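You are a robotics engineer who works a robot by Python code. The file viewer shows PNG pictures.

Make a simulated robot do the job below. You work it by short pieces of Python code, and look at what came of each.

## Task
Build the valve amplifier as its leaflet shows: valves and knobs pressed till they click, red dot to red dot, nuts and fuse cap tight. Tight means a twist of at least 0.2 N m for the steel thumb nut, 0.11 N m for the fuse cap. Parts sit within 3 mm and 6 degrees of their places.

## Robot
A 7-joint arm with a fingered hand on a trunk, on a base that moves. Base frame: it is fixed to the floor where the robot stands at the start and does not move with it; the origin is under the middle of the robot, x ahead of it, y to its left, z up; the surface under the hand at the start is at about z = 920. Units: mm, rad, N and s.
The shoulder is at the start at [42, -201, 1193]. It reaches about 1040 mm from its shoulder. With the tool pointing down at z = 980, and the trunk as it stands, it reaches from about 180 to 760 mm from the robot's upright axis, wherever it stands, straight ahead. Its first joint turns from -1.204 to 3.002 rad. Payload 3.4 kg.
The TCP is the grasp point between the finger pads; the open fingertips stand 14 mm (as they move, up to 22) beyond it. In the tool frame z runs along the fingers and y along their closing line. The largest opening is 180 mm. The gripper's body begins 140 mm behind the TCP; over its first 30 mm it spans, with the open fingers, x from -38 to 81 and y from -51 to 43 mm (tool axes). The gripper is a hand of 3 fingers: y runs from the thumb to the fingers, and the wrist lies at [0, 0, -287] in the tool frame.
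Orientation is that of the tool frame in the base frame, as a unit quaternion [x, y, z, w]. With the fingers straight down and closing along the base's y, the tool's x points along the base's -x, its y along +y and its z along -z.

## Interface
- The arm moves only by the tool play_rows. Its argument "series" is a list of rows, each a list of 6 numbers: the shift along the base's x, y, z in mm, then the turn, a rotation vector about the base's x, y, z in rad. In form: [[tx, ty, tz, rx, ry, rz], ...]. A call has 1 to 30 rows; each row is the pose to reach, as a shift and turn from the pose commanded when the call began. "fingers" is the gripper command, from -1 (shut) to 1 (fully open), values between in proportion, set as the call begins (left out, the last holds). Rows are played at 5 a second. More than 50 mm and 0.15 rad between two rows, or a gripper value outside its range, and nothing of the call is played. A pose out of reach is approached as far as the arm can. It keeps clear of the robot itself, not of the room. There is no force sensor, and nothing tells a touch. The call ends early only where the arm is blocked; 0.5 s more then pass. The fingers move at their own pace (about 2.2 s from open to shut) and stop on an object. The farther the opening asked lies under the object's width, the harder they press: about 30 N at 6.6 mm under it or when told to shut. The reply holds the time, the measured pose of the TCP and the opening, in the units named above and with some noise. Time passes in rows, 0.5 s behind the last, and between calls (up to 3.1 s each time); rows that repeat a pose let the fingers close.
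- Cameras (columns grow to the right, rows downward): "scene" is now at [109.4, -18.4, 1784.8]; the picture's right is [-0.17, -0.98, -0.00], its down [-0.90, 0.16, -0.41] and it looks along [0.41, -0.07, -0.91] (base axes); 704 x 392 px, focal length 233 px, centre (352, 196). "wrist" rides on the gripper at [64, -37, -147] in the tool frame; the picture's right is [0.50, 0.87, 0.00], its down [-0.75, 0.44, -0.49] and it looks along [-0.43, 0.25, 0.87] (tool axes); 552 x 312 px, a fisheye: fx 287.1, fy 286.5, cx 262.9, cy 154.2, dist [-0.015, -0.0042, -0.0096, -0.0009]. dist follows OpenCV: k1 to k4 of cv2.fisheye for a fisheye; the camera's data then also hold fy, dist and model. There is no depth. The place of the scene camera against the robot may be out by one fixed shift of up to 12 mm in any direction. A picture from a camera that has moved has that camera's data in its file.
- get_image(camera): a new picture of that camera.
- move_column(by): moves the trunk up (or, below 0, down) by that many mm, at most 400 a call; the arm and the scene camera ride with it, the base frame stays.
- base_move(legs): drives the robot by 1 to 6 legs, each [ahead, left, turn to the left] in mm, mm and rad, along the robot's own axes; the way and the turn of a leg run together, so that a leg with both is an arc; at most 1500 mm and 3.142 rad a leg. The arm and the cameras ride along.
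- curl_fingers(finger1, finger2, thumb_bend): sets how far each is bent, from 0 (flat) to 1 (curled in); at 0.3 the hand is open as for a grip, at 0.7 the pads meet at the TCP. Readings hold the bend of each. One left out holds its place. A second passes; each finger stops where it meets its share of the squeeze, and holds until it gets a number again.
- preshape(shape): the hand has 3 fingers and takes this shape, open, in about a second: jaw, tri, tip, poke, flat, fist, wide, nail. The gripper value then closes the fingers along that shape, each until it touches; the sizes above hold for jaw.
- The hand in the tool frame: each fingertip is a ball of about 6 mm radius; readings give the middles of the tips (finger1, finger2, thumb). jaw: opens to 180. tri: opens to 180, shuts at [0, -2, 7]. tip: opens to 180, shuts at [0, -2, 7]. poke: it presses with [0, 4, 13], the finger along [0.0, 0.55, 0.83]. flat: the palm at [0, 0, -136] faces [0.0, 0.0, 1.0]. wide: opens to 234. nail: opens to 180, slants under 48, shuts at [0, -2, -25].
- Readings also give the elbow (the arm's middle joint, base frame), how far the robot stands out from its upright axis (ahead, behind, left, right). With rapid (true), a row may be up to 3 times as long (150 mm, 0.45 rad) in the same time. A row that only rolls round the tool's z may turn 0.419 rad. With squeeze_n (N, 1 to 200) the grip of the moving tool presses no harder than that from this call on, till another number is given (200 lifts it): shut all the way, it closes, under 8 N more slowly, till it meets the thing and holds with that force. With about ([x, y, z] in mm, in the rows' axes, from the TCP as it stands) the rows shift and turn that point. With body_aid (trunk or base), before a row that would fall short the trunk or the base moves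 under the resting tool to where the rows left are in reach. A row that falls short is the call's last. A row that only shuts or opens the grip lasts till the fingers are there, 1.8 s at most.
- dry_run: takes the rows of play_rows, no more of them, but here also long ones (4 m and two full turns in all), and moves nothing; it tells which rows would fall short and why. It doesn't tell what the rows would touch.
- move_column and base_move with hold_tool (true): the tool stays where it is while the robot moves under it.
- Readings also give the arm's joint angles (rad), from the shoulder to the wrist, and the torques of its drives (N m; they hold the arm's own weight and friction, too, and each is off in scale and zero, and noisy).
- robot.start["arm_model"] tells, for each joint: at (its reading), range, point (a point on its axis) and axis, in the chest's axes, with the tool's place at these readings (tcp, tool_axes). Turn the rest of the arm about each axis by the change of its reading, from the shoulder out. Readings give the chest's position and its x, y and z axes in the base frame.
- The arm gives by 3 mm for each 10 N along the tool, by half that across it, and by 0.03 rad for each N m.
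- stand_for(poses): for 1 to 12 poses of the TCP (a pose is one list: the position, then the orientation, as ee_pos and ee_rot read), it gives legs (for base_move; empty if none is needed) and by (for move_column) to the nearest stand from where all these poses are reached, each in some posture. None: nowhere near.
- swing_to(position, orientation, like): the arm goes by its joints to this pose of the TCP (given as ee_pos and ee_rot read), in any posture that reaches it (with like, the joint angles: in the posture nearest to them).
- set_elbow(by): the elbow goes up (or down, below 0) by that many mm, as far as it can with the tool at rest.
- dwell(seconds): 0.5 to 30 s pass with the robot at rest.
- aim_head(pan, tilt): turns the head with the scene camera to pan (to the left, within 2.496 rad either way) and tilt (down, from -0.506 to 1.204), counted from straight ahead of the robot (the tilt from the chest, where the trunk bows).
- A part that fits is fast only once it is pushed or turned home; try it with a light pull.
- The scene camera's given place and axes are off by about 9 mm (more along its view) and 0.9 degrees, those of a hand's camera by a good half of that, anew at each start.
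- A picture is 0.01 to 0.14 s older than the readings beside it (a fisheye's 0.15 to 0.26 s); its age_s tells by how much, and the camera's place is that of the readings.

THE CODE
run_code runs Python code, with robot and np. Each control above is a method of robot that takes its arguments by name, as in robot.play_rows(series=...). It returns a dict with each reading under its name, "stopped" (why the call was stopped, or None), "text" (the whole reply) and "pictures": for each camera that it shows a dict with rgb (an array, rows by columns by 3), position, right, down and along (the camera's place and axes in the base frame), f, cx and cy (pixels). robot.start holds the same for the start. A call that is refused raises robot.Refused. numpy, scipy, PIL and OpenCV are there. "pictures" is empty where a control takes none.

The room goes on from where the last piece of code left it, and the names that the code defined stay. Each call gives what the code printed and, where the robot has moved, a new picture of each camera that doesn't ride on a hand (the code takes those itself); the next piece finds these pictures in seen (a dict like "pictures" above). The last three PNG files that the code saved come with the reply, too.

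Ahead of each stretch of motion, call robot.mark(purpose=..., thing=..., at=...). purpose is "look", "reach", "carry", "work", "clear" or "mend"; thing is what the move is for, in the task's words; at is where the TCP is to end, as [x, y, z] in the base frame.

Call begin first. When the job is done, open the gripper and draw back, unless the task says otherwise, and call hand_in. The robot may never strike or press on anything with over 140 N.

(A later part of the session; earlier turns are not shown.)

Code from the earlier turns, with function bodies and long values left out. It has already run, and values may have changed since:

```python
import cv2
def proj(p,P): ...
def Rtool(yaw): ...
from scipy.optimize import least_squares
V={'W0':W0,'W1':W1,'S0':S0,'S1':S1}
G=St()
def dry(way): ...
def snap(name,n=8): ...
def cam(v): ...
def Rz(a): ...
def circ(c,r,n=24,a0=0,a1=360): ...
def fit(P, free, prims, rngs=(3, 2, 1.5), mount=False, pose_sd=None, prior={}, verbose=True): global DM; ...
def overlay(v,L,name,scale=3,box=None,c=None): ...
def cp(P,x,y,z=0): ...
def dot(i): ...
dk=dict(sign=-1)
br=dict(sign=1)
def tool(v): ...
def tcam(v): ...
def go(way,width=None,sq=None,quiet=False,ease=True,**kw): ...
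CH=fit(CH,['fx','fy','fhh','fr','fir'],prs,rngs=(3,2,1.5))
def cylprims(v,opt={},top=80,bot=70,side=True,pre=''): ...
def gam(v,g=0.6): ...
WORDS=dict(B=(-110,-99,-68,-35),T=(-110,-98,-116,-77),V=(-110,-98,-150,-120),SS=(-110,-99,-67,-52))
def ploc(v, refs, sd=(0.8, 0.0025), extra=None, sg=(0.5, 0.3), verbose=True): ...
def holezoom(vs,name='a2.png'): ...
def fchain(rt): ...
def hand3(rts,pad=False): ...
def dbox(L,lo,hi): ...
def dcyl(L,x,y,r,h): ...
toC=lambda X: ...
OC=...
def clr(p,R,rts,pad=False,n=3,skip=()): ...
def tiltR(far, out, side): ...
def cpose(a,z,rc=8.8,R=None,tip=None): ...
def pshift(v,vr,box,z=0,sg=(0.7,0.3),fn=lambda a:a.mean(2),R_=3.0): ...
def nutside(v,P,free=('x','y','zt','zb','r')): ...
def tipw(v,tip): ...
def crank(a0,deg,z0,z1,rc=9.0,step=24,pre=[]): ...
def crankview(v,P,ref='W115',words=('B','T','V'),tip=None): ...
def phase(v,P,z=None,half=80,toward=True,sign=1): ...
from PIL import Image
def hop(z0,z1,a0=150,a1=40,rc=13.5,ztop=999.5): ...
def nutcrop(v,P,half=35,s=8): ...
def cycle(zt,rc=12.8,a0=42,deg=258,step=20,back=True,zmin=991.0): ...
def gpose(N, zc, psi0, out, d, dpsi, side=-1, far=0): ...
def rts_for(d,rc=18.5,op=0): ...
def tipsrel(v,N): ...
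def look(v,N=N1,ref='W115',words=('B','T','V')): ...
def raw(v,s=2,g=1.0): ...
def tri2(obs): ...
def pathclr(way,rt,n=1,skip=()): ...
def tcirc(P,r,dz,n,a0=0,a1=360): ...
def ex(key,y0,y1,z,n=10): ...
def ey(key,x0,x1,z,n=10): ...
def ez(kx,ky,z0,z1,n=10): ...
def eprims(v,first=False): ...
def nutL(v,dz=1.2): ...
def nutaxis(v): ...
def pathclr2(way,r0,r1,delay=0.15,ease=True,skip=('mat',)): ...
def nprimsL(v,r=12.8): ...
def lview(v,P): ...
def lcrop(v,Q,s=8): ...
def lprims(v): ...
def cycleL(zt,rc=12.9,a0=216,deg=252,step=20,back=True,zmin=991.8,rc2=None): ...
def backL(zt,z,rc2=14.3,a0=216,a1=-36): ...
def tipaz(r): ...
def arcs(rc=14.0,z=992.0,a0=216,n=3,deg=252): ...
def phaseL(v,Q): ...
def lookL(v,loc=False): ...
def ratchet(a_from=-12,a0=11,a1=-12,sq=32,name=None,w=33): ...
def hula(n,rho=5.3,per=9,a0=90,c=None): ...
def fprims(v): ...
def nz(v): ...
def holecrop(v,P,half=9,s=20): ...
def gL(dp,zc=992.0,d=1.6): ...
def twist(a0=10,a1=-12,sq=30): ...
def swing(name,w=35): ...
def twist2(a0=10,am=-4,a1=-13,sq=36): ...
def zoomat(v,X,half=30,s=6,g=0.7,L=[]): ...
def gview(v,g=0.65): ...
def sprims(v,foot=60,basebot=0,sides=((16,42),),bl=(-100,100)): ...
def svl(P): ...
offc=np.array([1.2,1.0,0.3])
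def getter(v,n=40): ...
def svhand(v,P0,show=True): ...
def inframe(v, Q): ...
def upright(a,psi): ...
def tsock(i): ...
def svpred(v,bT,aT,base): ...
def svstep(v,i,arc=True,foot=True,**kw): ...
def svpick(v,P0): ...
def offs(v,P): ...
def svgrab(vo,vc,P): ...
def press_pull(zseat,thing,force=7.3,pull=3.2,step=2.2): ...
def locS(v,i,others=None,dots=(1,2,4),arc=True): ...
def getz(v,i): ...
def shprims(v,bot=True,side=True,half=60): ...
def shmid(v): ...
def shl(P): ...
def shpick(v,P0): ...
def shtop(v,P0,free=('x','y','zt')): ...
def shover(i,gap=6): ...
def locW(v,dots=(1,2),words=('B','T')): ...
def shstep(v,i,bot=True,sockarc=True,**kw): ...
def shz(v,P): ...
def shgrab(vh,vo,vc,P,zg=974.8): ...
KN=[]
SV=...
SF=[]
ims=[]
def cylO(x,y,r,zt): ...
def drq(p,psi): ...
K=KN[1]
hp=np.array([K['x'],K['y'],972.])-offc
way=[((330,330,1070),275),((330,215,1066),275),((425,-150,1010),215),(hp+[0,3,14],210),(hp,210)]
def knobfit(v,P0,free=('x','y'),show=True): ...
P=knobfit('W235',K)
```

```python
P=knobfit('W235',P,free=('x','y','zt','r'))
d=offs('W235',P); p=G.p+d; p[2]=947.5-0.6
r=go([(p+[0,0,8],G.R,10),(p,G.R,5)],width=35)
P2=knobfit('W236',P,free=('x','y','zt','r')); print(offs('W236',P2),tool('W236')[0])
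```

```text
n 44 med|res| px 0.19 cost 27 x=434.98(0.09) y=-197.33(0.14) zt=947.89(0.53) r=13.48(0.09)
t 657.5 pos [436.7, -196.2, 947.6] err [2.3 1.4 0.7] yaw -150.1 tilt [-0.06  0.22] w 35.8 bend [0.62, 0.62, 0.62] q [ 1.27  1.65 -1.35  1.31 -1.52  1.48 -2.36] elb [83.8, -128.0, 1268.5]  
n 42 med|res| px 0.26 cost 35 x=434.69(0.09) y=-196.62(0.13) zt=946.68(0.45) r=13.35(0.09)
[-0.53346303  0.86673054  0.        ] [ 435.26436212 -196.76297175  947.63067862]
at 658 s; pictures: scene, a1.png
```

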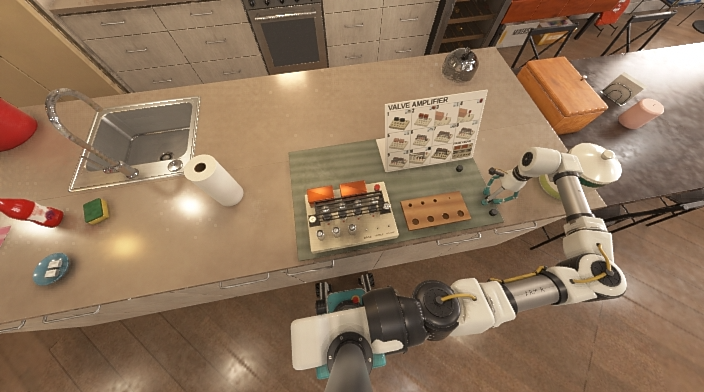

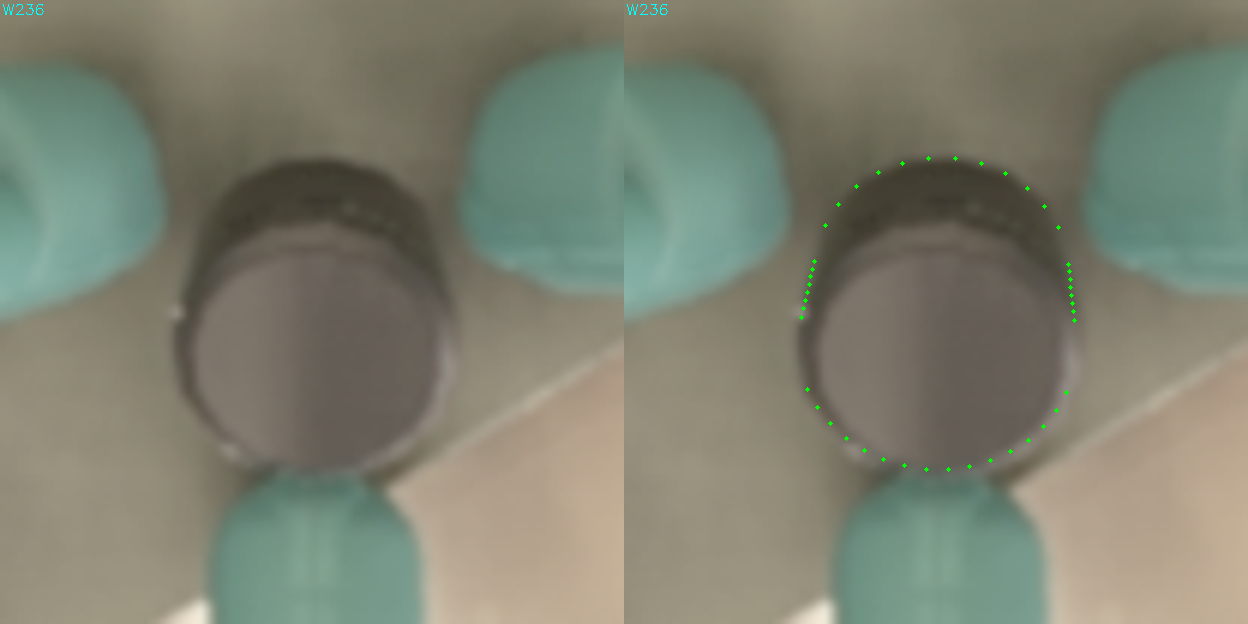

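```python
r=go([(G.p+[-0.5,0.7,0],G.R)],width=6,sq=20)
P3=knobfit('W237',P2,free=('x','y','zt','r')); print(offs('W237',P3),tool('W237')[0])
```

```text
t 658.9 pos [434.8, -195.6, 946.1] err [ 0.9  1.3 -0.8] yaw -150.1 tilt [-0.06  0.22] w 23.9 bend [0.66, 0.65, 0.65] q [ 1.27  1.65 -1.35  1.31 -1.52  1.48 -2.36] elb [85.3, -127.0, 1272.2]  
n 19 med|res| px 0.09 cost 5 x=433.28(0.13) y=-196.50(0.16) zt=950.77(0.64) r=12.52(0.14)
[-0.86999444  1.71758837  0.        ] [ 434.20170262 -197.50186561  946.1076356 ]
at 659 s; pictures: scene, a1.png
```

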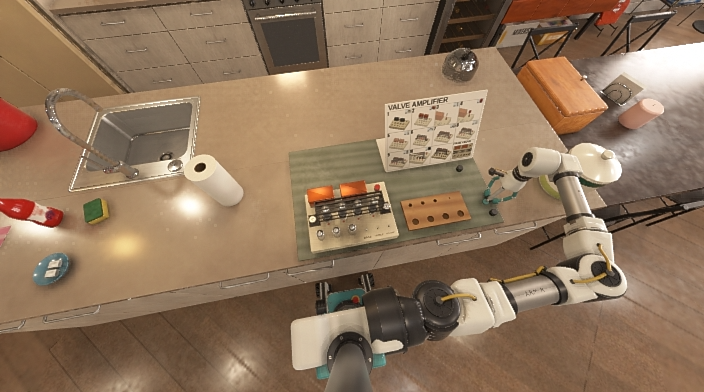

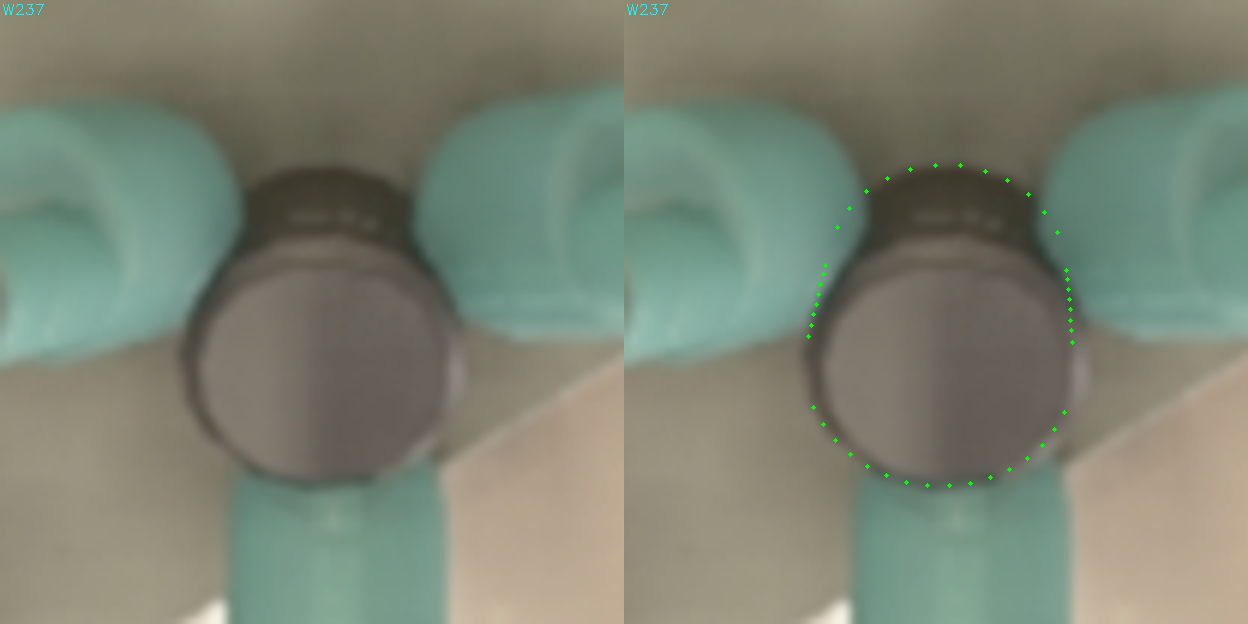

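```python
print(br,dk)
def stretch(v,lo=40,hi=150):
    n=v+'_s'; V[n]=dict(V[v],rgb=((V[v]['rgb'].astype(float)-lo)*255/(hi-lo)).clip(0,255).astype(np.uint8)); return n
ims=[]
for v,X in (('W235',(435,-197,940)),('W236',(435,-197,940)),('W237',(435,-197,940)),('W146',(596,-116,940))):
    ims.append(zoomat(stretch(v,10,130),X,32,7,g=1))
Image.fromarray(np.hstack(ims)).save('a1.png')
```

```text
{'sign': 1} {'sign': -1}
at 659 s; pictures: a1.png
```

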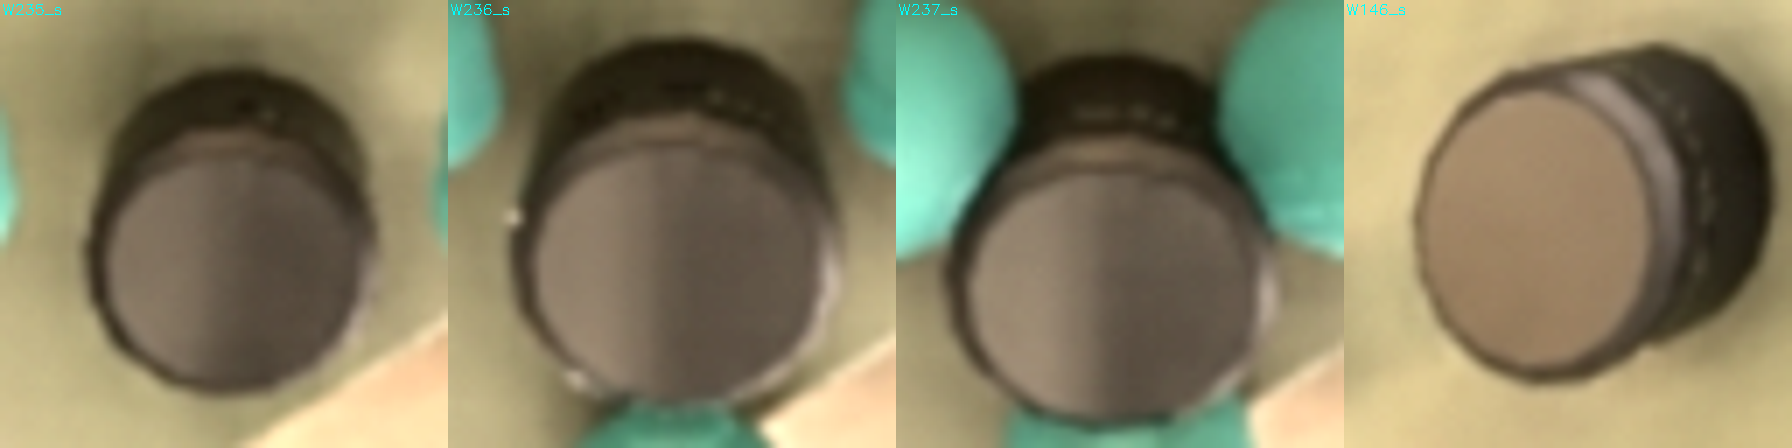

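```python
def azc(v,P): c=cam(v)['position']; return np.degrees(np.arctan2(c[1]-P['y'],c[0]-P['x']))
def knprims(v,P0,held=False):
    a=azc(v,P0); g=stretch(v,10,130); o=dict(usemask=False,thr=3)
    tx=lambda P,h:np.array([P['x']+P.get('tx',0)*h/20,P['y']+P.get('ty',0)*h/20,P['zb']+h])
    hb=32 if held else 70
    pr=[(g,lambda P:circ(tx(P,P['h1']),P['r1'],48),dict(br,**o)),
        (g,lambda P:circ(tx(P,0),P['r'],20,a-hb,a+hb),dict(dk,**o)),
        (g,lambda P:circ(tx(P,P['h2']),P['r2'],16,a-40,a+40),dict(br,**o))]
    if not held: pr+= [(g,lambda P:circ(tx(P,P['h2']),P['r2'],10,a+80,a+140),dict(dk,**o)),(g,lambda P:circ(tx(P,P['h2']),P['r2'],10,a-140,a-80),dict(dk,**o))]
    return pr
K0=dict(x=435,y=-197,zb=929.5,r=13.4,h1=20,r1=11.6,h2=17,r2=13.5,tx=0,ty=0)
ims=[]
for v,xy in (('W235',(435,-197.3)),('W236',(434.7,-196.6)),('W146',(597.3,-117)),('W221',(595,-114.5))):
    Pp=knobfit(v,dict(x=xy[0],y=xy[1],zb=929.5,zt=947.2,r=13.45))
    P0=dict(K0,x=Pp['x'],y=Pp['y']); pr=knprims(v,P0); P=fit(P0,['x','y','r','h1','r1','h2','r2'],pr,rngs=(2,1.5,1))
    ims.append(zoomat(v+'_s',(P['x'],P['y'],940),32,7,g=1,L=[q[1](P) for q in pr]))
Image.fromarray(np.hstack(ims)).save('a1.png')
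```

```text
n 44 med|res| px 0.26 cost 31 x=434.89(0.07) y=-197.38(0.07)
n 94 med|res| px 0.31 cost 59 x=434.64(0.27) y=-197.46(0.39) r=13.77(0.43) h1=19.33(1.14) r1=11.19(0.09) h2=17.34(1.16) r2=13.14(0.10)
n 42 med|res| px 0.31 cost 43 x=434.80(0.06) y=-196.59(0.08)
n 91 med|res| px 0.25 cost 48 x=434.67(0.18) y=-196.33(0.27) r=13.15(0.27) h1=20.35(0.66) r1=11.00(0.07) h2=18.16(0.67) r2=13.00(0.07)
n 44 med|res| px 0.09 cost 6 x=597.14(0.04) y=-117.53(0.05)
n 104 med|res| px 0.17 cost 24 x=597.18(0.08) y=-117.33(0.24) r=13.59(0.20) h1=18.99(0.40) r1=11.21(0.05) h2=17.23(0.41) r2=13.42(0.05)
n 44 med|res| px 0.28 cost 19 x=594.89(0.08) y=-113.79(0.08)
n 104 med|res| px 0.14 cost 30 x=594.84(0.11) y=-113.89(0.27) r=13.58(0.23) h1=19.61(0.69) r1=11.34(0.06) h2=18.22(0.70) r2=13.58(0.06)
at 659 s; pictures: a1.png
```

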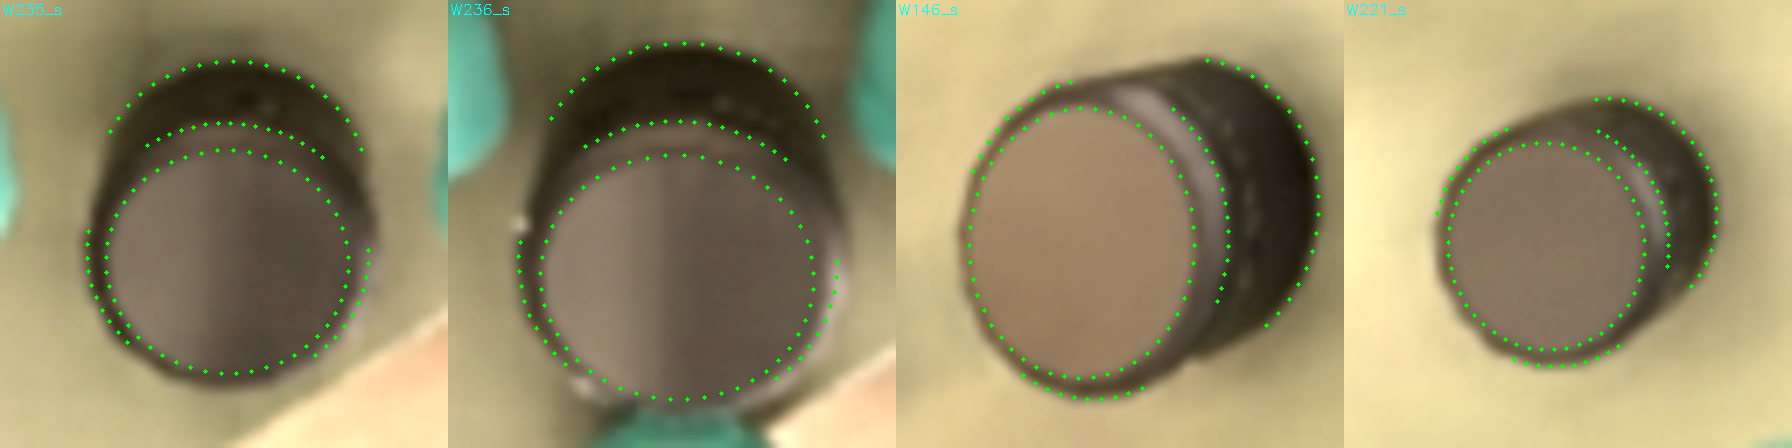

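```python
K0.update(r=13.5,h1=19.3,r1=11.2,h2=17.4,r2=13.4)
def knprims(v,P0,held=False):
    a=azc(v,P0); g=stretch(v,10,130); o=dict(usemask=False,thr=3)
    tx=lambda P,h:np.array([P['x']+P.get('tx',0)*h/20,P['y']+P.get('ty',0)*h/20,P['zb']+h])
    hb=32 if held else 70
    return [(g,lambda P:circ(tx(P,P['h1']),P['r1'],48),dict(br,**o)),
        (g,lambda P:circ(tx(P,0),P['r'],30,a-hb,a+hb),dict(dk,**o)),
        (g,lambda P:circ(tx(P,P['h2']),P['r2'],16,a-40,a+40),dict(br,**o))]
def knheld(v,dz,held=True,free=('x','y','tx','ty'),xy=None):
    T,R=tool(v); c=cam(v); zc=c['position'][2]-147.2; e=c['position']-V[v]['position']
    P0=dict(K0,x=T[0]+e[0],y=T[1]+e[1],zb=zc-dz)
    if xy is not None: P0.update(x=xy[0],y=xy[1])
    pr=knprims(v,P0,held); P=fit(P0,['x','y'],pr,rngs=(4,3,2),verbose=False); P=fit(P,list(free),pr,rngs=(1.5,1,1),prior=dict(tx=1,ty=1,zb=1.5))
    b,a=inframe(v,dict(x=P['x'],y=P['y'],z0=P['zb'],tx=P['tx']*5,ty=P['ty']*5)); print(v,'in tool: bottom',b.round(2),'axis',np.degrees(a[:2]).round(1))
    return P,b,a,zoomat(v+'_s',(P['x'],P['y'],P['zb']+10),36,7,g=1,L=[q[1](P) for q in pr])
ims=[]
for v,h in (('W235',False),('W236',False),('W236',True),('W237',True)):
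    P,b,a,im=knheld(v,cam(v)['position'][2]-147.2-929.5,h); ims.append(im)
Image.fromarray(np.hstack(ims[1:])).save('a1.png')
```

```text
n 85 med|res| px 0.15 cost 36 x=435.14(0.07) y=-197.41(0.06) tx=-0.54(0.09) ty=-0.18(0.09)
W235 in tool: bottom [-0.27 -0.47 43.18] axis [-1.5 -0.5]
n 81 med|res| px 0.18 cost 28 x=434.62(0.08) y=-196.77(0.06) tx=-0.12(0.09) ty=-0.27(0.08)
W236 in tool: bottom [-0.58 -0.24 18.13] axis [-0.6  0.3]
n 81 med|res| px 0.16 cost 22 x=434.76(0.11) y=-196.85(0.07) tx=-0.26(0.13) ty=-0.18(0.09)
W236 in tool: bottom [-0.5  -0.1  18.13] axis [-0.8 -0.2]
n 84 med|res| px 0.19 cost 30 x=433.01(0.11) y=-197.55(0.07) tx=-0.22(0.12) ty=-0.68(0.09)
W237 in tool: bottom [-1.04 -0.49 16.61] axis [-1.6  1.2]
at 659 s; pictures: a1.png
```

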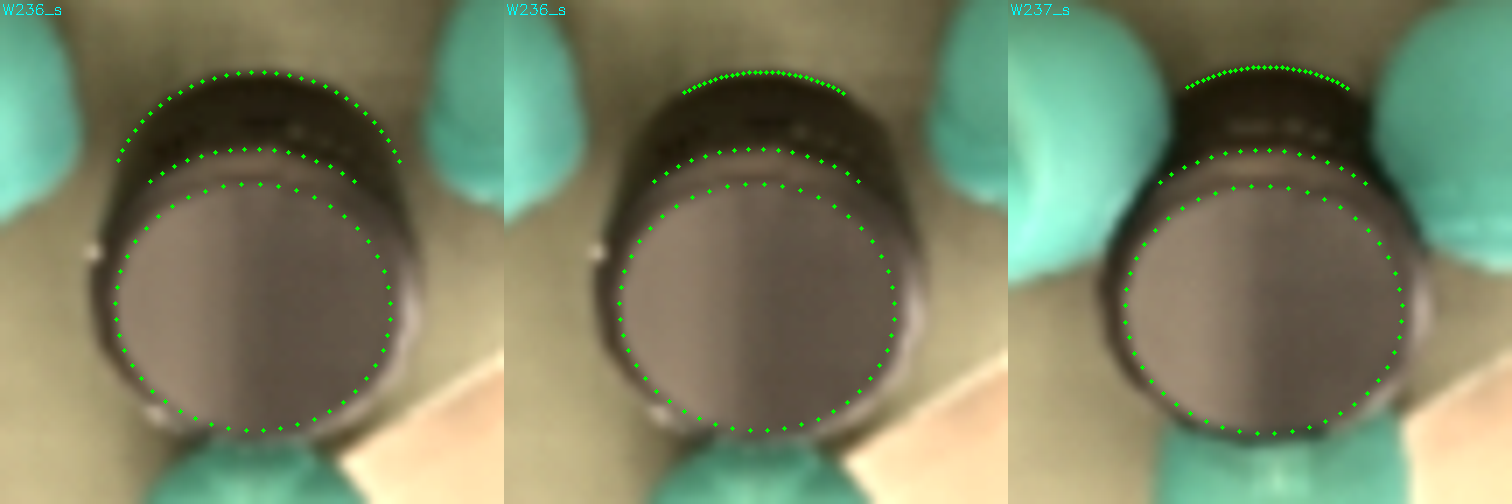

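```python
def knob_carry(j,psi,bt):
    S=SF[j]; R=Rtool(psi); e=R.apply([bt[0],bt[1],0]); hp=np.array([S['x'],S['y'],1016.])-e-offc
    return R,hp
R,hp=knob_carry(0,268,b); p0=G.p.copy()
way=[(p0+[0,0,14],G.R,14),(p0+[-8,25,50],214),((335,170,1040),266),((333,290,1040),268),(hp+[0,-4,14],268),(hp,268,10)]
pathclr(way,19.5,skip=('mat',)); dry(way)
robot.mark(purpose='carry',thing='knob',at=[SF[0]['x'],SF[0]['y'],997.])
r=go(way); snap('W238')
Image.fromarray(cv2.resize(gam('W238',0.8),None,fx=2.5,fy=2.5,interpolation=cv2.INTER_CUBIC)).save('a2.png')
```

```text
19 [('chassis', 373.6), ('chassis', 357.3), ('chassis', 320.1), ('cage', 281.1), ('cage', 238.7), ('cage', 199.9), ('cage', 165.9), ('chassis', 131.4), ('chassis', 94.6), ('cage', 60.8), ('cage', 29.4), ('cage', 21.3), ('cage', 19.2), ('cage', 13.2), ('cage', 7.9), ('cage', 7.7), ('cage', 7.5), ('cage', 7.5), ('cage', 7.5)]
19 every row is in reach
fingertips at the last pose, as now bent (base frame): [[348.0, 364.0, 1009.0], [347.0, 337.0, 1009.0], [323.0, 352.0, 1010.0]]
t 663.8 pos [338.7, 352.5, 1016.4] err [1.5 2.1 0.7] yaw -91.9 tilt [-0.32  0.33] w 23.8 bend [0.66, 0.66, 0.64] q [ 1.44  0.86 -1.28  2.29 -1.52  1.77 -1.61] elb [343.4, 7.6, 1233.5]
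at 664 s; pictures: scene, a2.png
```

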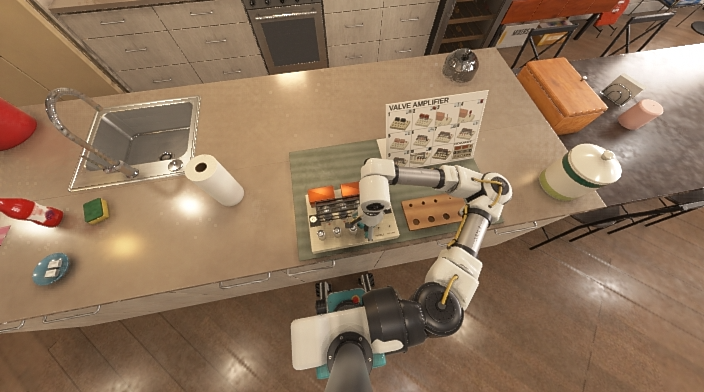

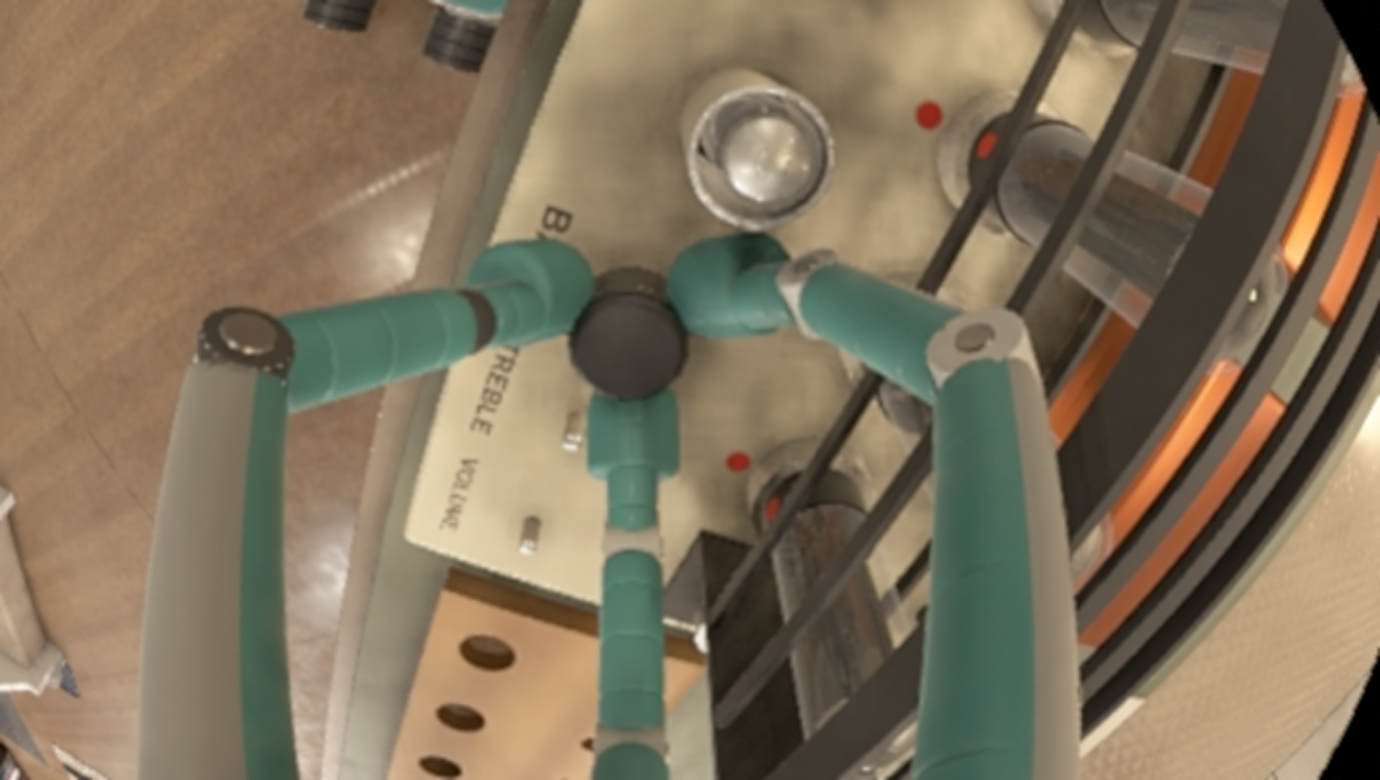

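```python
print(WORDS)
for j in (1,2,3,4): print(j,proj(cam('W238'),dot(j)(CH)[0].mean(0)[None])[0]*2.5)
```

```text
{'B': (-110, -99, -68, -35), 'T': (-110, -98, -116, -77), 'V': (-110, -98, -150, -120), 'SS': (-110, -99, -67, -52)}
1 [747.19581304 458.7152979 ]
2 [840.02818177 297.02973291]
3 [938.93538722 111.153474  ]
4 [1025.13482753  -67.46240789]
at 664 s; pictures: none, as the robot has not moved
```

```python
WORDS['T2']=(-110,-98,-116,-90); WORDS['B1']=(-110,-99,-43,-33)
def shaftedge(v,j):
    S=dict(SF[j],zt=CH['z']+9); q=cylprims(v,opt=dict(dk,thr=2),top=0,bot=70); return [((lambda f:lambda P:f(S))(k[1]),k[2]) for k in q]
def locK(v,dots,words,shafts):
    V[v].pop('E',None); ex_=[((lambda j:lambda P:dot(j)(CH))(j),dk) for j in dots]; refs=[('W115',WORDS[k],0) for k in words]
    fit({},[],[(v,f,o_) for f,o_ in ex_],rngs=(6,4,3,2,1.5),pose_sd=(1.5,0.003),verbose=False); V[v]['E']=G.last[1][v]
    if shafts: ploc(v,refs,sd=(1.5,0.003),extra=ex_,verbose=False)
    for j in shafts: ex_+=shaftedge(v,j)
    ploc(v,refs,sd=(1.5,0.003),extra=ex_)
def knstep(v,j,dz,dots,words,shafts,free=('x','y','tx','ty')):
    if v not in V: snap(v)
    locK(v,dots,words,shafts); P,b,a,im=knheld(v,dz,True,free); S=SF[j]
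    print('bottom-shaft',np.round([P['x']-S['x'],P['y']-S['y']],2),'top-shaft',np.round([P['x']+P['tx']-S['x'],P['y']+P['ty']-S['y']],2),'bottom above chassis %.1f'%(P['zb']-CH['z']))
    L=[dot(k)(CH) for k in dots]+[f(CH) for k in range(3) for f,_ in shaftedge(v,k)]
    im2=overlay(gview(v,0.8),L,None,4,(150,30,400,240)); Image.fromarray(im).save('a1.png'); Image.fromarray(im2).save('a2.png'); return P,b,a
for d_,w_,s_ in (((1,3),('V','T2'),()),((1,3),('V','B1'),(1,2)),((1,3),('V','T2','B1'),(1,2))):
    P,b2,a2=knstep('W238',0,17,d_,w_,s_)
P,b2,a2=knstep('W238',0,17,d_,w_,s_,free=('x','y','tx','ty','zb'))
```

```text
ploc W238 [ 1.9169  2.1039  0.7784  0.0009 -0.0001  0.0025] res [ 0.05  0.02 -0.06  0.03]
n 83 med|res| px 0.25 cost 62 x=337.31(0.11) y=352.06(0.07) tx=0.34(0.14) ty=-0.32(0.10)
W238 in tool: bottom [-1.18 -1.91 16.64] axis [-0.7  0.8]
bottom-shaft [-0.59  1.7 ] top-shaft [-0.25  1.37] bottom above chassis 21.8
ploc W238 [ 1.7897  2.1767  0.7621  0.0005 -0.0006  0.0026] res [ 0.07 -0.   -0.09  0.02]
n 83 med|res| px 0.25 cost 62 x=337.27(0.11) y=352.07(0.07) tx=0.34(0.14) ty=-0.32(0.10)
W238 in tool: bottom [-1.19 -1.91 16.67] axis [-0.7  0.8]
bottom-shaft [-0.62  1.71] top-shaft [-0.28  1.39] bottom above chassis 21.7
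ploc W238 [ 1.8055  2.1728  0.7857  0.0005 -0.0005  0.0026] res [ 0.08 -0.01 -0.03  0.02 -0.07  0.01]
n 83 med|res| px 0.25 cost 62 x=337.27(0.11) y=352.07(0.07) tx=0.34(0.14) ty=-0.32(0.10)
W238 in tool: bottom [-1.18 -1.91 16.67] axis [-0.7  0.8]
bottom-shaft [-0.62  1.71] top-shaft [-0.29  1.39] bottom above chassis 21.8
ploc W238 [ 1.8055  2.1728  0.7857  0.0005 -0.0005  0.0026] res [ 0.08 -0.01 -0.03  0.02 -0.07  0.01]
n 83 med|res| px 0.25 cost 60 x=337.08(0.13) y=352.57(0.21) tx=0.18(0.14) ty=-0.22(0.11) zb=1002.04(0.59)
W238 in tool: bottom [-0.69 -2.12 15.16] axis [-0.4  0.3]
bottom-shaft [-0.81  2.2 ] top-shaft [-0.63  1.98] bottom above chassis 23.3
at 664 s; pictures: a1.png, a2.png
```

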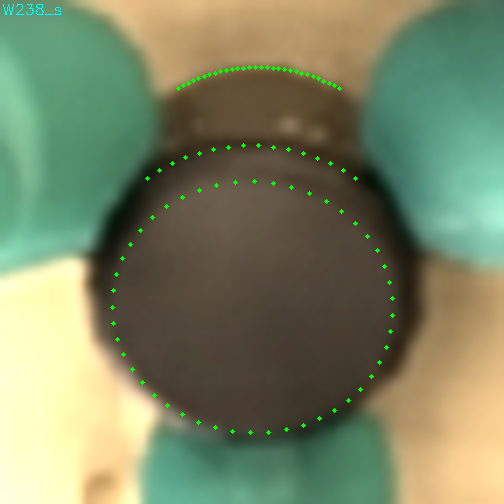

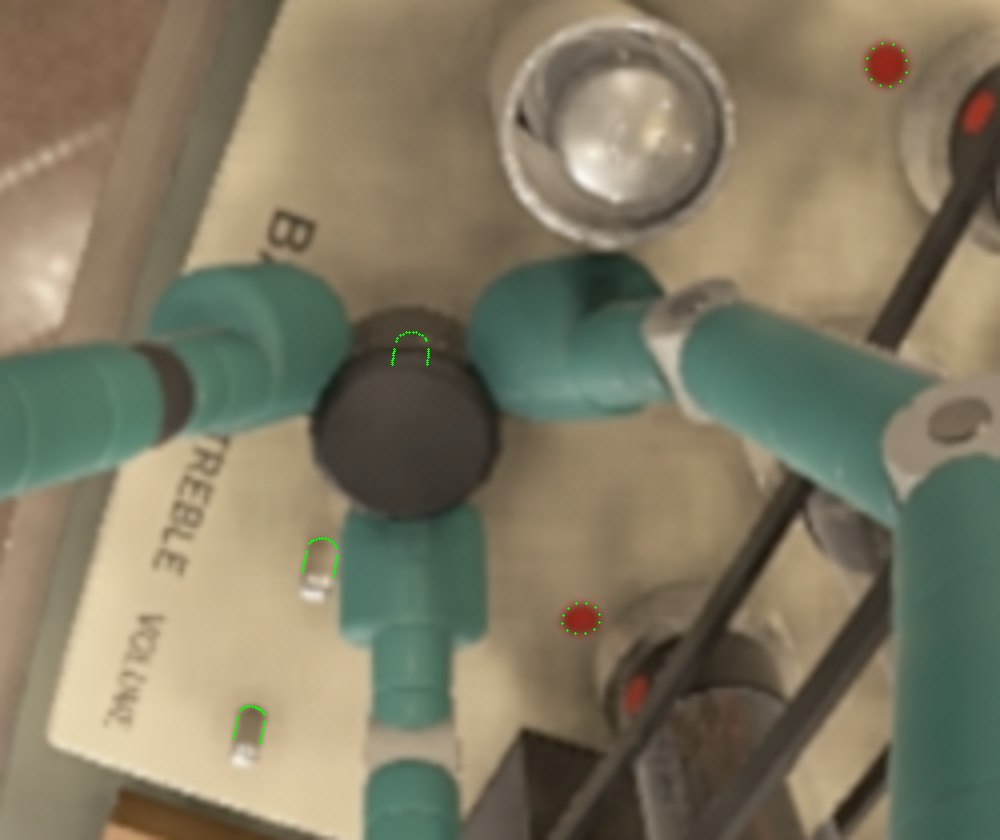

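```python
def knprims(v,P0,held=False):
    a=azc(v,P0); g=stretch(v,10,130); o=dict(usemask=False,thr=3)
    tx=lambda P,h:np.array([P['x']+P.get('tx',0)*h/20,P['y']+P.get('ty',0)*h/20,P['zb']+h])
    hb=32 if held else 70; g2=gview(v,0.8)
    pr=[(g,lambda P:circ(tx(P,P['h1']),P['r1'],24),dict(br,**o)),
        (g2,lambda P:circ(tx(P,0),P['r'],30,a-hb,a+hb),dict(dk,**o))]
    if knprims.rim: pr+=[(g2,lambda P:circ(tx(P,P['h2']),P['r2'],20,a+85,a+140),dict(dk,**o)),(g2,lambda P:circ(tx(P,P['h2']),P['r2'],20,a-140,a-85),dict(dk,**o))]
    else: pr+=[(g,lambda P:circ(tx(P,P['h2']),P['r2'],16,a-40,a+40),dict(br,**o))]
    return pr
knprims.rim=True
P,b2,a2=knstep('W238',0,16.5,d_,w_,s_,free=('x','y','tx','ty','zb'))
P,b2,a2=knstep('W238',0,16.3,d_,w_,s_)
```

```text
ploc W238 [ 1.8055  2.1728  0.7857  0.0005 -0.0005  0.0026] res [ 0.08 -0.01 -0.03  0.02 -0.07  0.01]
n 56 med|res| px 0.20 cost 45 x=336.77(0.18) y=353.50(0.37) tx=4.61(0.27) ty=0.18(0.23) zb=1004.87(1.11)
W238 in tool: bottom [ 0.24 -2.47 12.33] axis [ 1.1 12.7]
bottom-shaft [-1.13  3.13] top-shaft [3.48 3.32] bottom above chassis 26.1
ploc W238 [ 1.8055  2.1728  0.7857  0.0005 -0.0005  0.0026] res [ 0.08 -0.01 -0.03  0.02 -0.07  0.01]
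n 55 med|res| px 0.17 cost 40 x=337.22(0.11) y=352.31(0.07) tx=5.48(0.16) ty=-0.61(0.19)
W238 in tool: bottom [-0.95 -1.97 15.97] axis [-1. 15.]
bottom-shaft [-0.67  1.94] top-shaft [4.8  1.33] bottom above chassis 22.5
at 664 s; pictures: a1.png, a2.png
```

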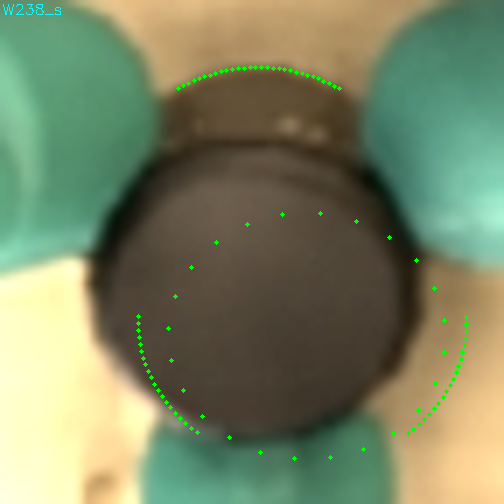

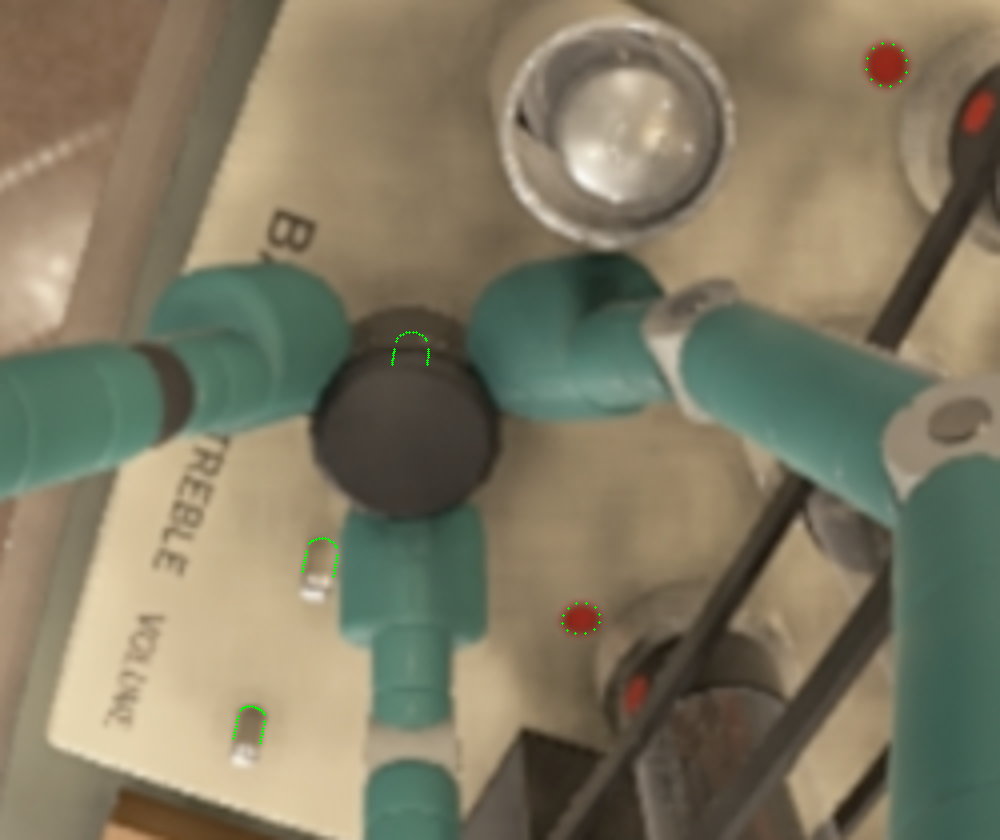

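```python
def knheld(v,dz,held=True,free=('x','y','tx','ty'),xy=None,rim=True):
    T,R=tool(v); c=cam(v); zc=c['position'][2]-147.2; e=c['position']-V[v]['position']; o=R.apply(knheld.b)
    P=dict(K0,x=T[0]+e[0]+o[0],y=T[1]+e[1]+o[1],zb=zc-dz)
    knprims.rim=False; pr=knprims(v,P,held); P=fit(P,['x','y'],pr,rngs=(3,2),verbose=False)
    knprims.rim=rim; pr=knprims(v,P,held); P=fit(P,list(free),pr,rngs=(1.5,1,1),prior=dict(tx=1,ty=1,zb=1.5))
    b,a=inframe(v,dict(x=P['x'],y=P['y'],z0=P['zb'],tx=P['tx']*5,ty=P['ty']*5)); print(v,'in tool: bottom',b.round(2),'axis',np.degrees(a[:2]).round(1))
    return P,b,a,zoomat(v,(P['x'],P['y'],P['zb']+10),36,10,g=0.7,L=[q[1](P) for q in pr])
knheld.b=np.array([-0.9,-1.8,0])
P,b2,a2=knstep('W238',0,16.5,d_,w_,s_,free=('x','y','tx','ty','zb'))
P,b2,a2=knstep('W238',0,16.3,d_,w_,s_)
import os; os.remove('a2.png')
```

```text
ploc W238 [ 1.8055  2.1728  0.7857  0.0005 -0.0005  0.0026] res [ 0.08 -0.01 -0.03  0.02 -0.07  0.01]
n 89 med|res| px 0.19 cost 48 x=337.03(0.13) y=352.75(0.15) tx=-0.01(0.14) ty=0.41(0.15) zb=1002.60(0.44)
W238 in tool: bottom [-0.51 -2.17 14.6 ] axis [ 1.4 -0.3]
bottom-shaft [-0.86  2.38] top-shaft [-0.87  2.8 ] bottom above chassis 23.8
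ploc W238 [ 1.8055  2.1728  0.7857  0.0005 -0.0005  0.0026] res [ 0.08 -0.01 -0.03  0.02 -0.07  0.01]
n 89 med|res| px 0.23 cost 53 x=337.23(0.11) y=352.31(0.06) tx=0.12(0.14) ty=0.11(0.11)
W238 in tool: bottom [-0.95 -1.96 15.97] axis [0.5 0.1]
bottom-shaft [-0.67  1.94] top-shaft [-0.55  2.05] bottom above chassis 22.5
at 664 s; pictures: a1.png
```

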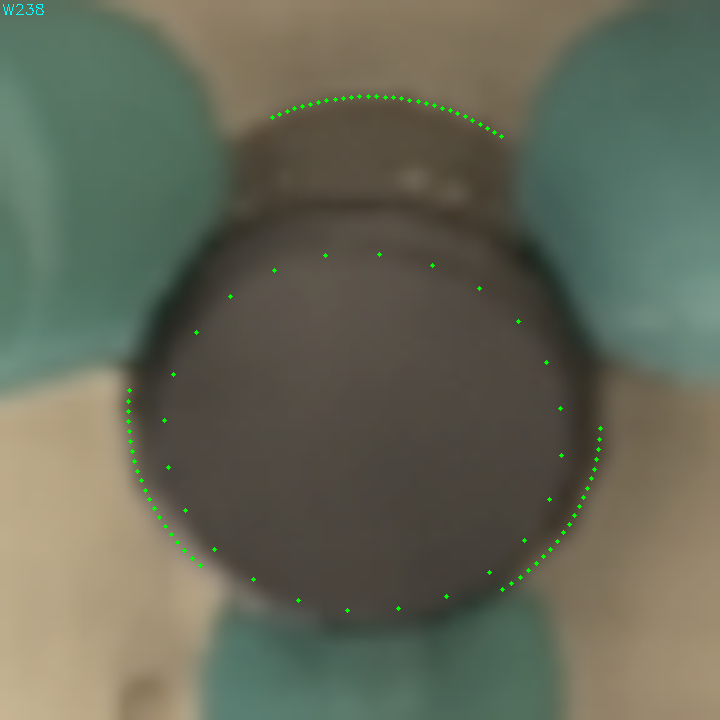

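```python
r=go([(G.p+[0.7,-2.1,-6],G.R,3)])
P,b2,a2=knstep('W239',0,15.9,d_,w_,s_)
```

```text
t 664.8 pos [340.5, 350.8, 1009.7] err [2.6 2.5 0. ] yaw -91.9 tilt [-0.32  0.33] w 23.9 bend [0.66, 0.66, 0.64] q [ 1.43  0.87 -1.28  2.29 -1.54  1.76 -1.62] elb [342.3, 3.9, 1229.8]  
ploc W239 [ 1.4204  1.0206  0.9782  0.001  -0.0003  0.0018] res [ 0.02 -0.06 -0.05 -0.05 -0.05 -0.02]
n 55 med|res| px 0.30 cost 55 x=337.42(0.13) y=350.50(0.08) tx=6.59(0.19) ty=-0.88(0.18)
W239 in tool: bottom [-0.63 -2.2  15.51] axis [-1.6 17.8]
bottom-shaft [-0.48  0.13] top-shaft [ 6.12 -0.75] bottom above chassis 16.7
at 665 s; pictures: scene, a1.png, a2.png
```

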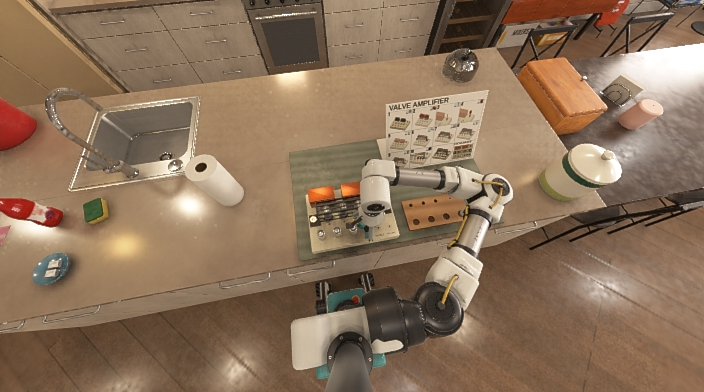

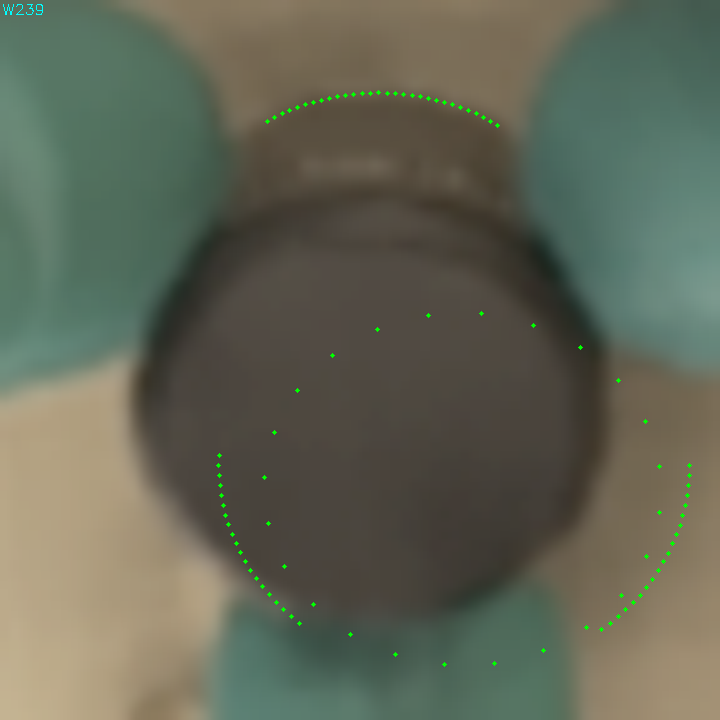

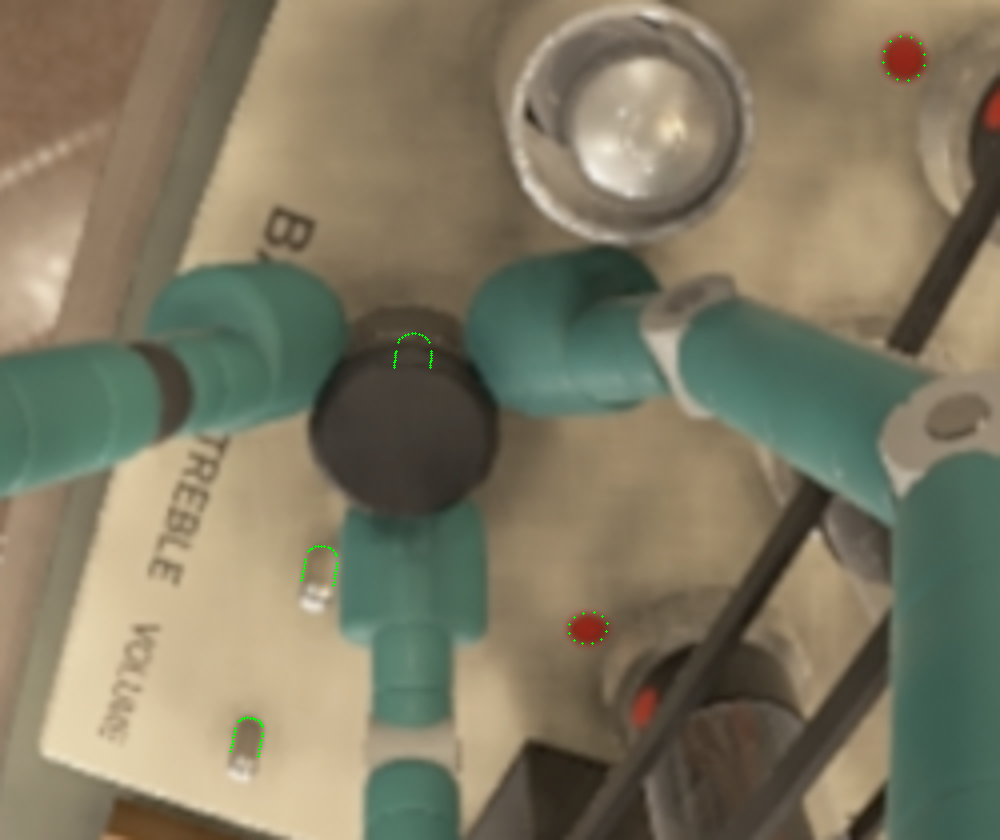

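```python
def knheld(v,dz,held=True,free=('x','y'),xy=None,rim=True):
    T,R=tool(v); c=cam(v); zc=c['position'][2]-147.2; e=c['position']-V[v]['position']; o=R.apply(knheld.b)
    P=dict(K0,x=T[0]+e[0]+o[0],y=T[1]+e[1]+o[1],zb=zc-dz)
    knprims.rim=True; pr=knprims(v,P,held)[1:]; P=fit(P,['x','y'],pr,rngs=(3,2,1.5))
    Q=fit(P,['x','y','tx','ty'],pr,rngs=(1.5,1),prior=dict(tx=1,ty=1))
    b,a=inframe(v,dict(x=P['x'],y=P['y'],z0=P['zb'],tx=Q['tx']*5,ty=Q['ty']*5)); print(v,'in tool: bottom',b.round(2),'axis',np.degrees(a[:2]).round(1))
    return P,b,a,zoomat(v,(P['x'],P['y'],P['zb']+10),36,10,g=0.7,L=[q[1](P) for q in knprims(v,P,held)])
P,b2,a2=knstep('W238',0,15.9,d_,w_,s_)
P,b2,a2=knstep('W239',0,15.9,d_,w_,s_); os.remove('a2.png')
```

```text
ploc W238 [ 1.8055  2.1728  0.7857  0.0005 -0.0005  0.0026] res [ 0.08 -0.01 -0.03  0.02 -0.07  0.01]
Traceback (most recent call last):
  File "code332", line 8, in <module>
    P,b2,a2=knstep('W238',0,15.9,d_,w_,s_)
            ~~~~~~^^^^^^^^^^^^^^^^^^^^^^^^
  File "code328", line 12, in knstep
    locK(v,dots,words,shafts); P,b,a,im=knheld(v,dz,True,free); S=SF[j]
                                        ~~~~~~^^^^^^^^^^^^^^^^
  File "code332", line 2, in knheld
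    T,R=tool(v); c=cam(v); zc=c['position'][2]-147.2; e=c['position']-V[v]['position']; o=R.apply(knheld.b)
                                                                                                  ^^^^^^^^
AttributeError: 'function' object has no attribute 'b'
at 665 s; pictures: none, as the robot has not moved
```

```python
knheld.b=np.array([-0.8,-2.0,0])
P,b2,a2=knstep('W238',0,15.9,d_,w_,s_)
P,b2,a2=knstep('W239',0,15.9,d_,w_,s_); os.remove('a2.png')
```

```text
ploc W238 [ 1.8055  2.1728  0.7857  0.0005 -0.0005  0.0026] res [ 0.08 -0.01 -0.03  0.02 -0.07  0.01]
n 33 med|res| px 0.59 cost 59 x=341.54(0.09) y=352.62(0.09)
n 53 med|res| px 0.19 cost 36 x=337.19(0.11) y=352.41(0.07) tx=5.28(0.16) ty=-0.33(0.19)
W238 in tool: bottom [-0.51  2.33 15.56] axis [-0.3 14.5]
bottom-shaft [3.64 2.25] top-shaft [3.64 2.25] bottom above chassis 22.9
ploc W239 [ 1.4204  1.0206  0.9782  0.001  -0.0003  0.0018] res [ 0.02 -0.06 -0.05 -0.05 -0.05 -0.02]
n 28 med|res| px 0.83 cost 61 x=342.70(0.09) y=350.45(0.10)
n 49 med|res| px 0.25 cost 47 x=337.47(0.14) y=350.50(0.07) tx=6.23(0.20) ty=-0.72(0.19)
W239 in tool: bottom [-0.51  3.08 15.49] axis [-1.2 16.9]
bottom-shaft [4.81 0.09] top-shaft [4.81 0.09] bottom above chassis 16.7
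at 665 s; pictures: a1.png
```

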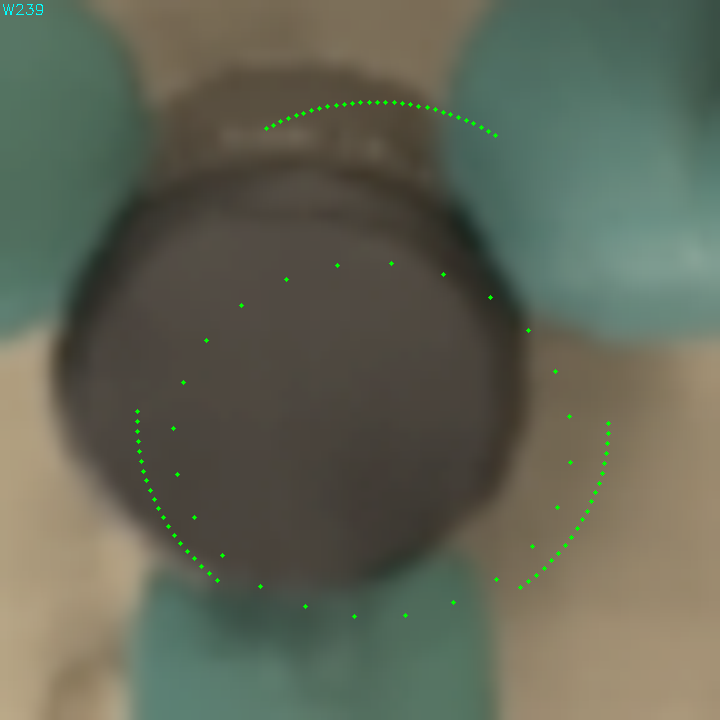

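```python
def t2w(v,b):
    c=cam(v); tc=tcam(v); M=np.array([c['right'],c['down'],c['along']]).T@np.array([tc['right'],tc['down'],tc['along']]); return M@(np.array(b,float)-tc['position'])+c['position']
def knheld(v,dz,held=True,free=('x','y'),xy=None,rim=True):
    w=t2w(v,[knheld.b[0],knheld.b[1],dz]); P=dict(K0,x=w[0],y=w[1],zb=w[2])
    knprims.rim=True; pr=knprims(v,P,held)[1:]; P=fit(P,['x','y'],pr,rngs=(3,2,1.5))
    Q=fit(P,['x','y','tx','ty'],pr,rngs=(1.5,1),prior=dict(tx=1,ty=1))
    b,a=inframe(v,dict(x=P['x'],y=P['y'],z0=P['zb'],tx=Q['tx']*5,ty=Q['ty']*5)); print(v,'in tool: bottom',b.round(2),'axis',np.degrees(a[:2]).round(1))
    return P,b,a,zoomat(v,(P['x'],P['y'],P['zb']+10),36,10,g=0.7,L=[q[1](P) for q in knprims(v,P,held)])
knheld.b=np.array([-0.8,-2.0,0])
P,b2,a2=knstep('W238',0,15.7,d_,w_,s_)
P,b2,a2=knstep('W239',0,15.7,d_,w_,s_); os.remove('a2.png')
```

```text
ploc W238 [ 1.8055  2.1728  0.7857  0.0005 -0.0005  0.0026] res [ 0.08 -0.01 -0.03  0.02 -0.07  0.01]
n 70 med|res| px 0.19 cost 35 x=337.29(0.04) y=352.47(0.04)
n 70 med|res| px 0.19 cost 33 x=337.18(0.11) y=352.39(0.06) tx=0.06(0.14) ty=0.33(0.14)
W238 in tool: bottom [-0.78 -1.91 15.7 ] axis [ 1.1 -0.1]
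bottom-shaft [-0.61  2.11] top-shaft [-0.61  2.11] bottom above chassis 22.7
ploc W239 [ 1.4204  1.0206  0.9782  0.001  -0.0003  0.0018] res [ 0.02 -0.06 -0.05 -0.05 -0.05 -0.02]
n 70 med|res| px 0.24 cost 42 x=337.43(0.04) y=350.49(0.05)
n 70 med|res| px 0.26 cost 40 x=337.44(0.13) y=350.43(0.07) tx=-0.11(0.16) ty=0.46(0.16)
W239 in tool: bottom [-0.64 -2.19 15.7 ] axis [ 1.5 -0.6]
bottom-shaft [-0.47  0.12] top-shaft [-0.47  0.12] bottom above chassis 16.6
at 665 s; pictures: a1.png
```

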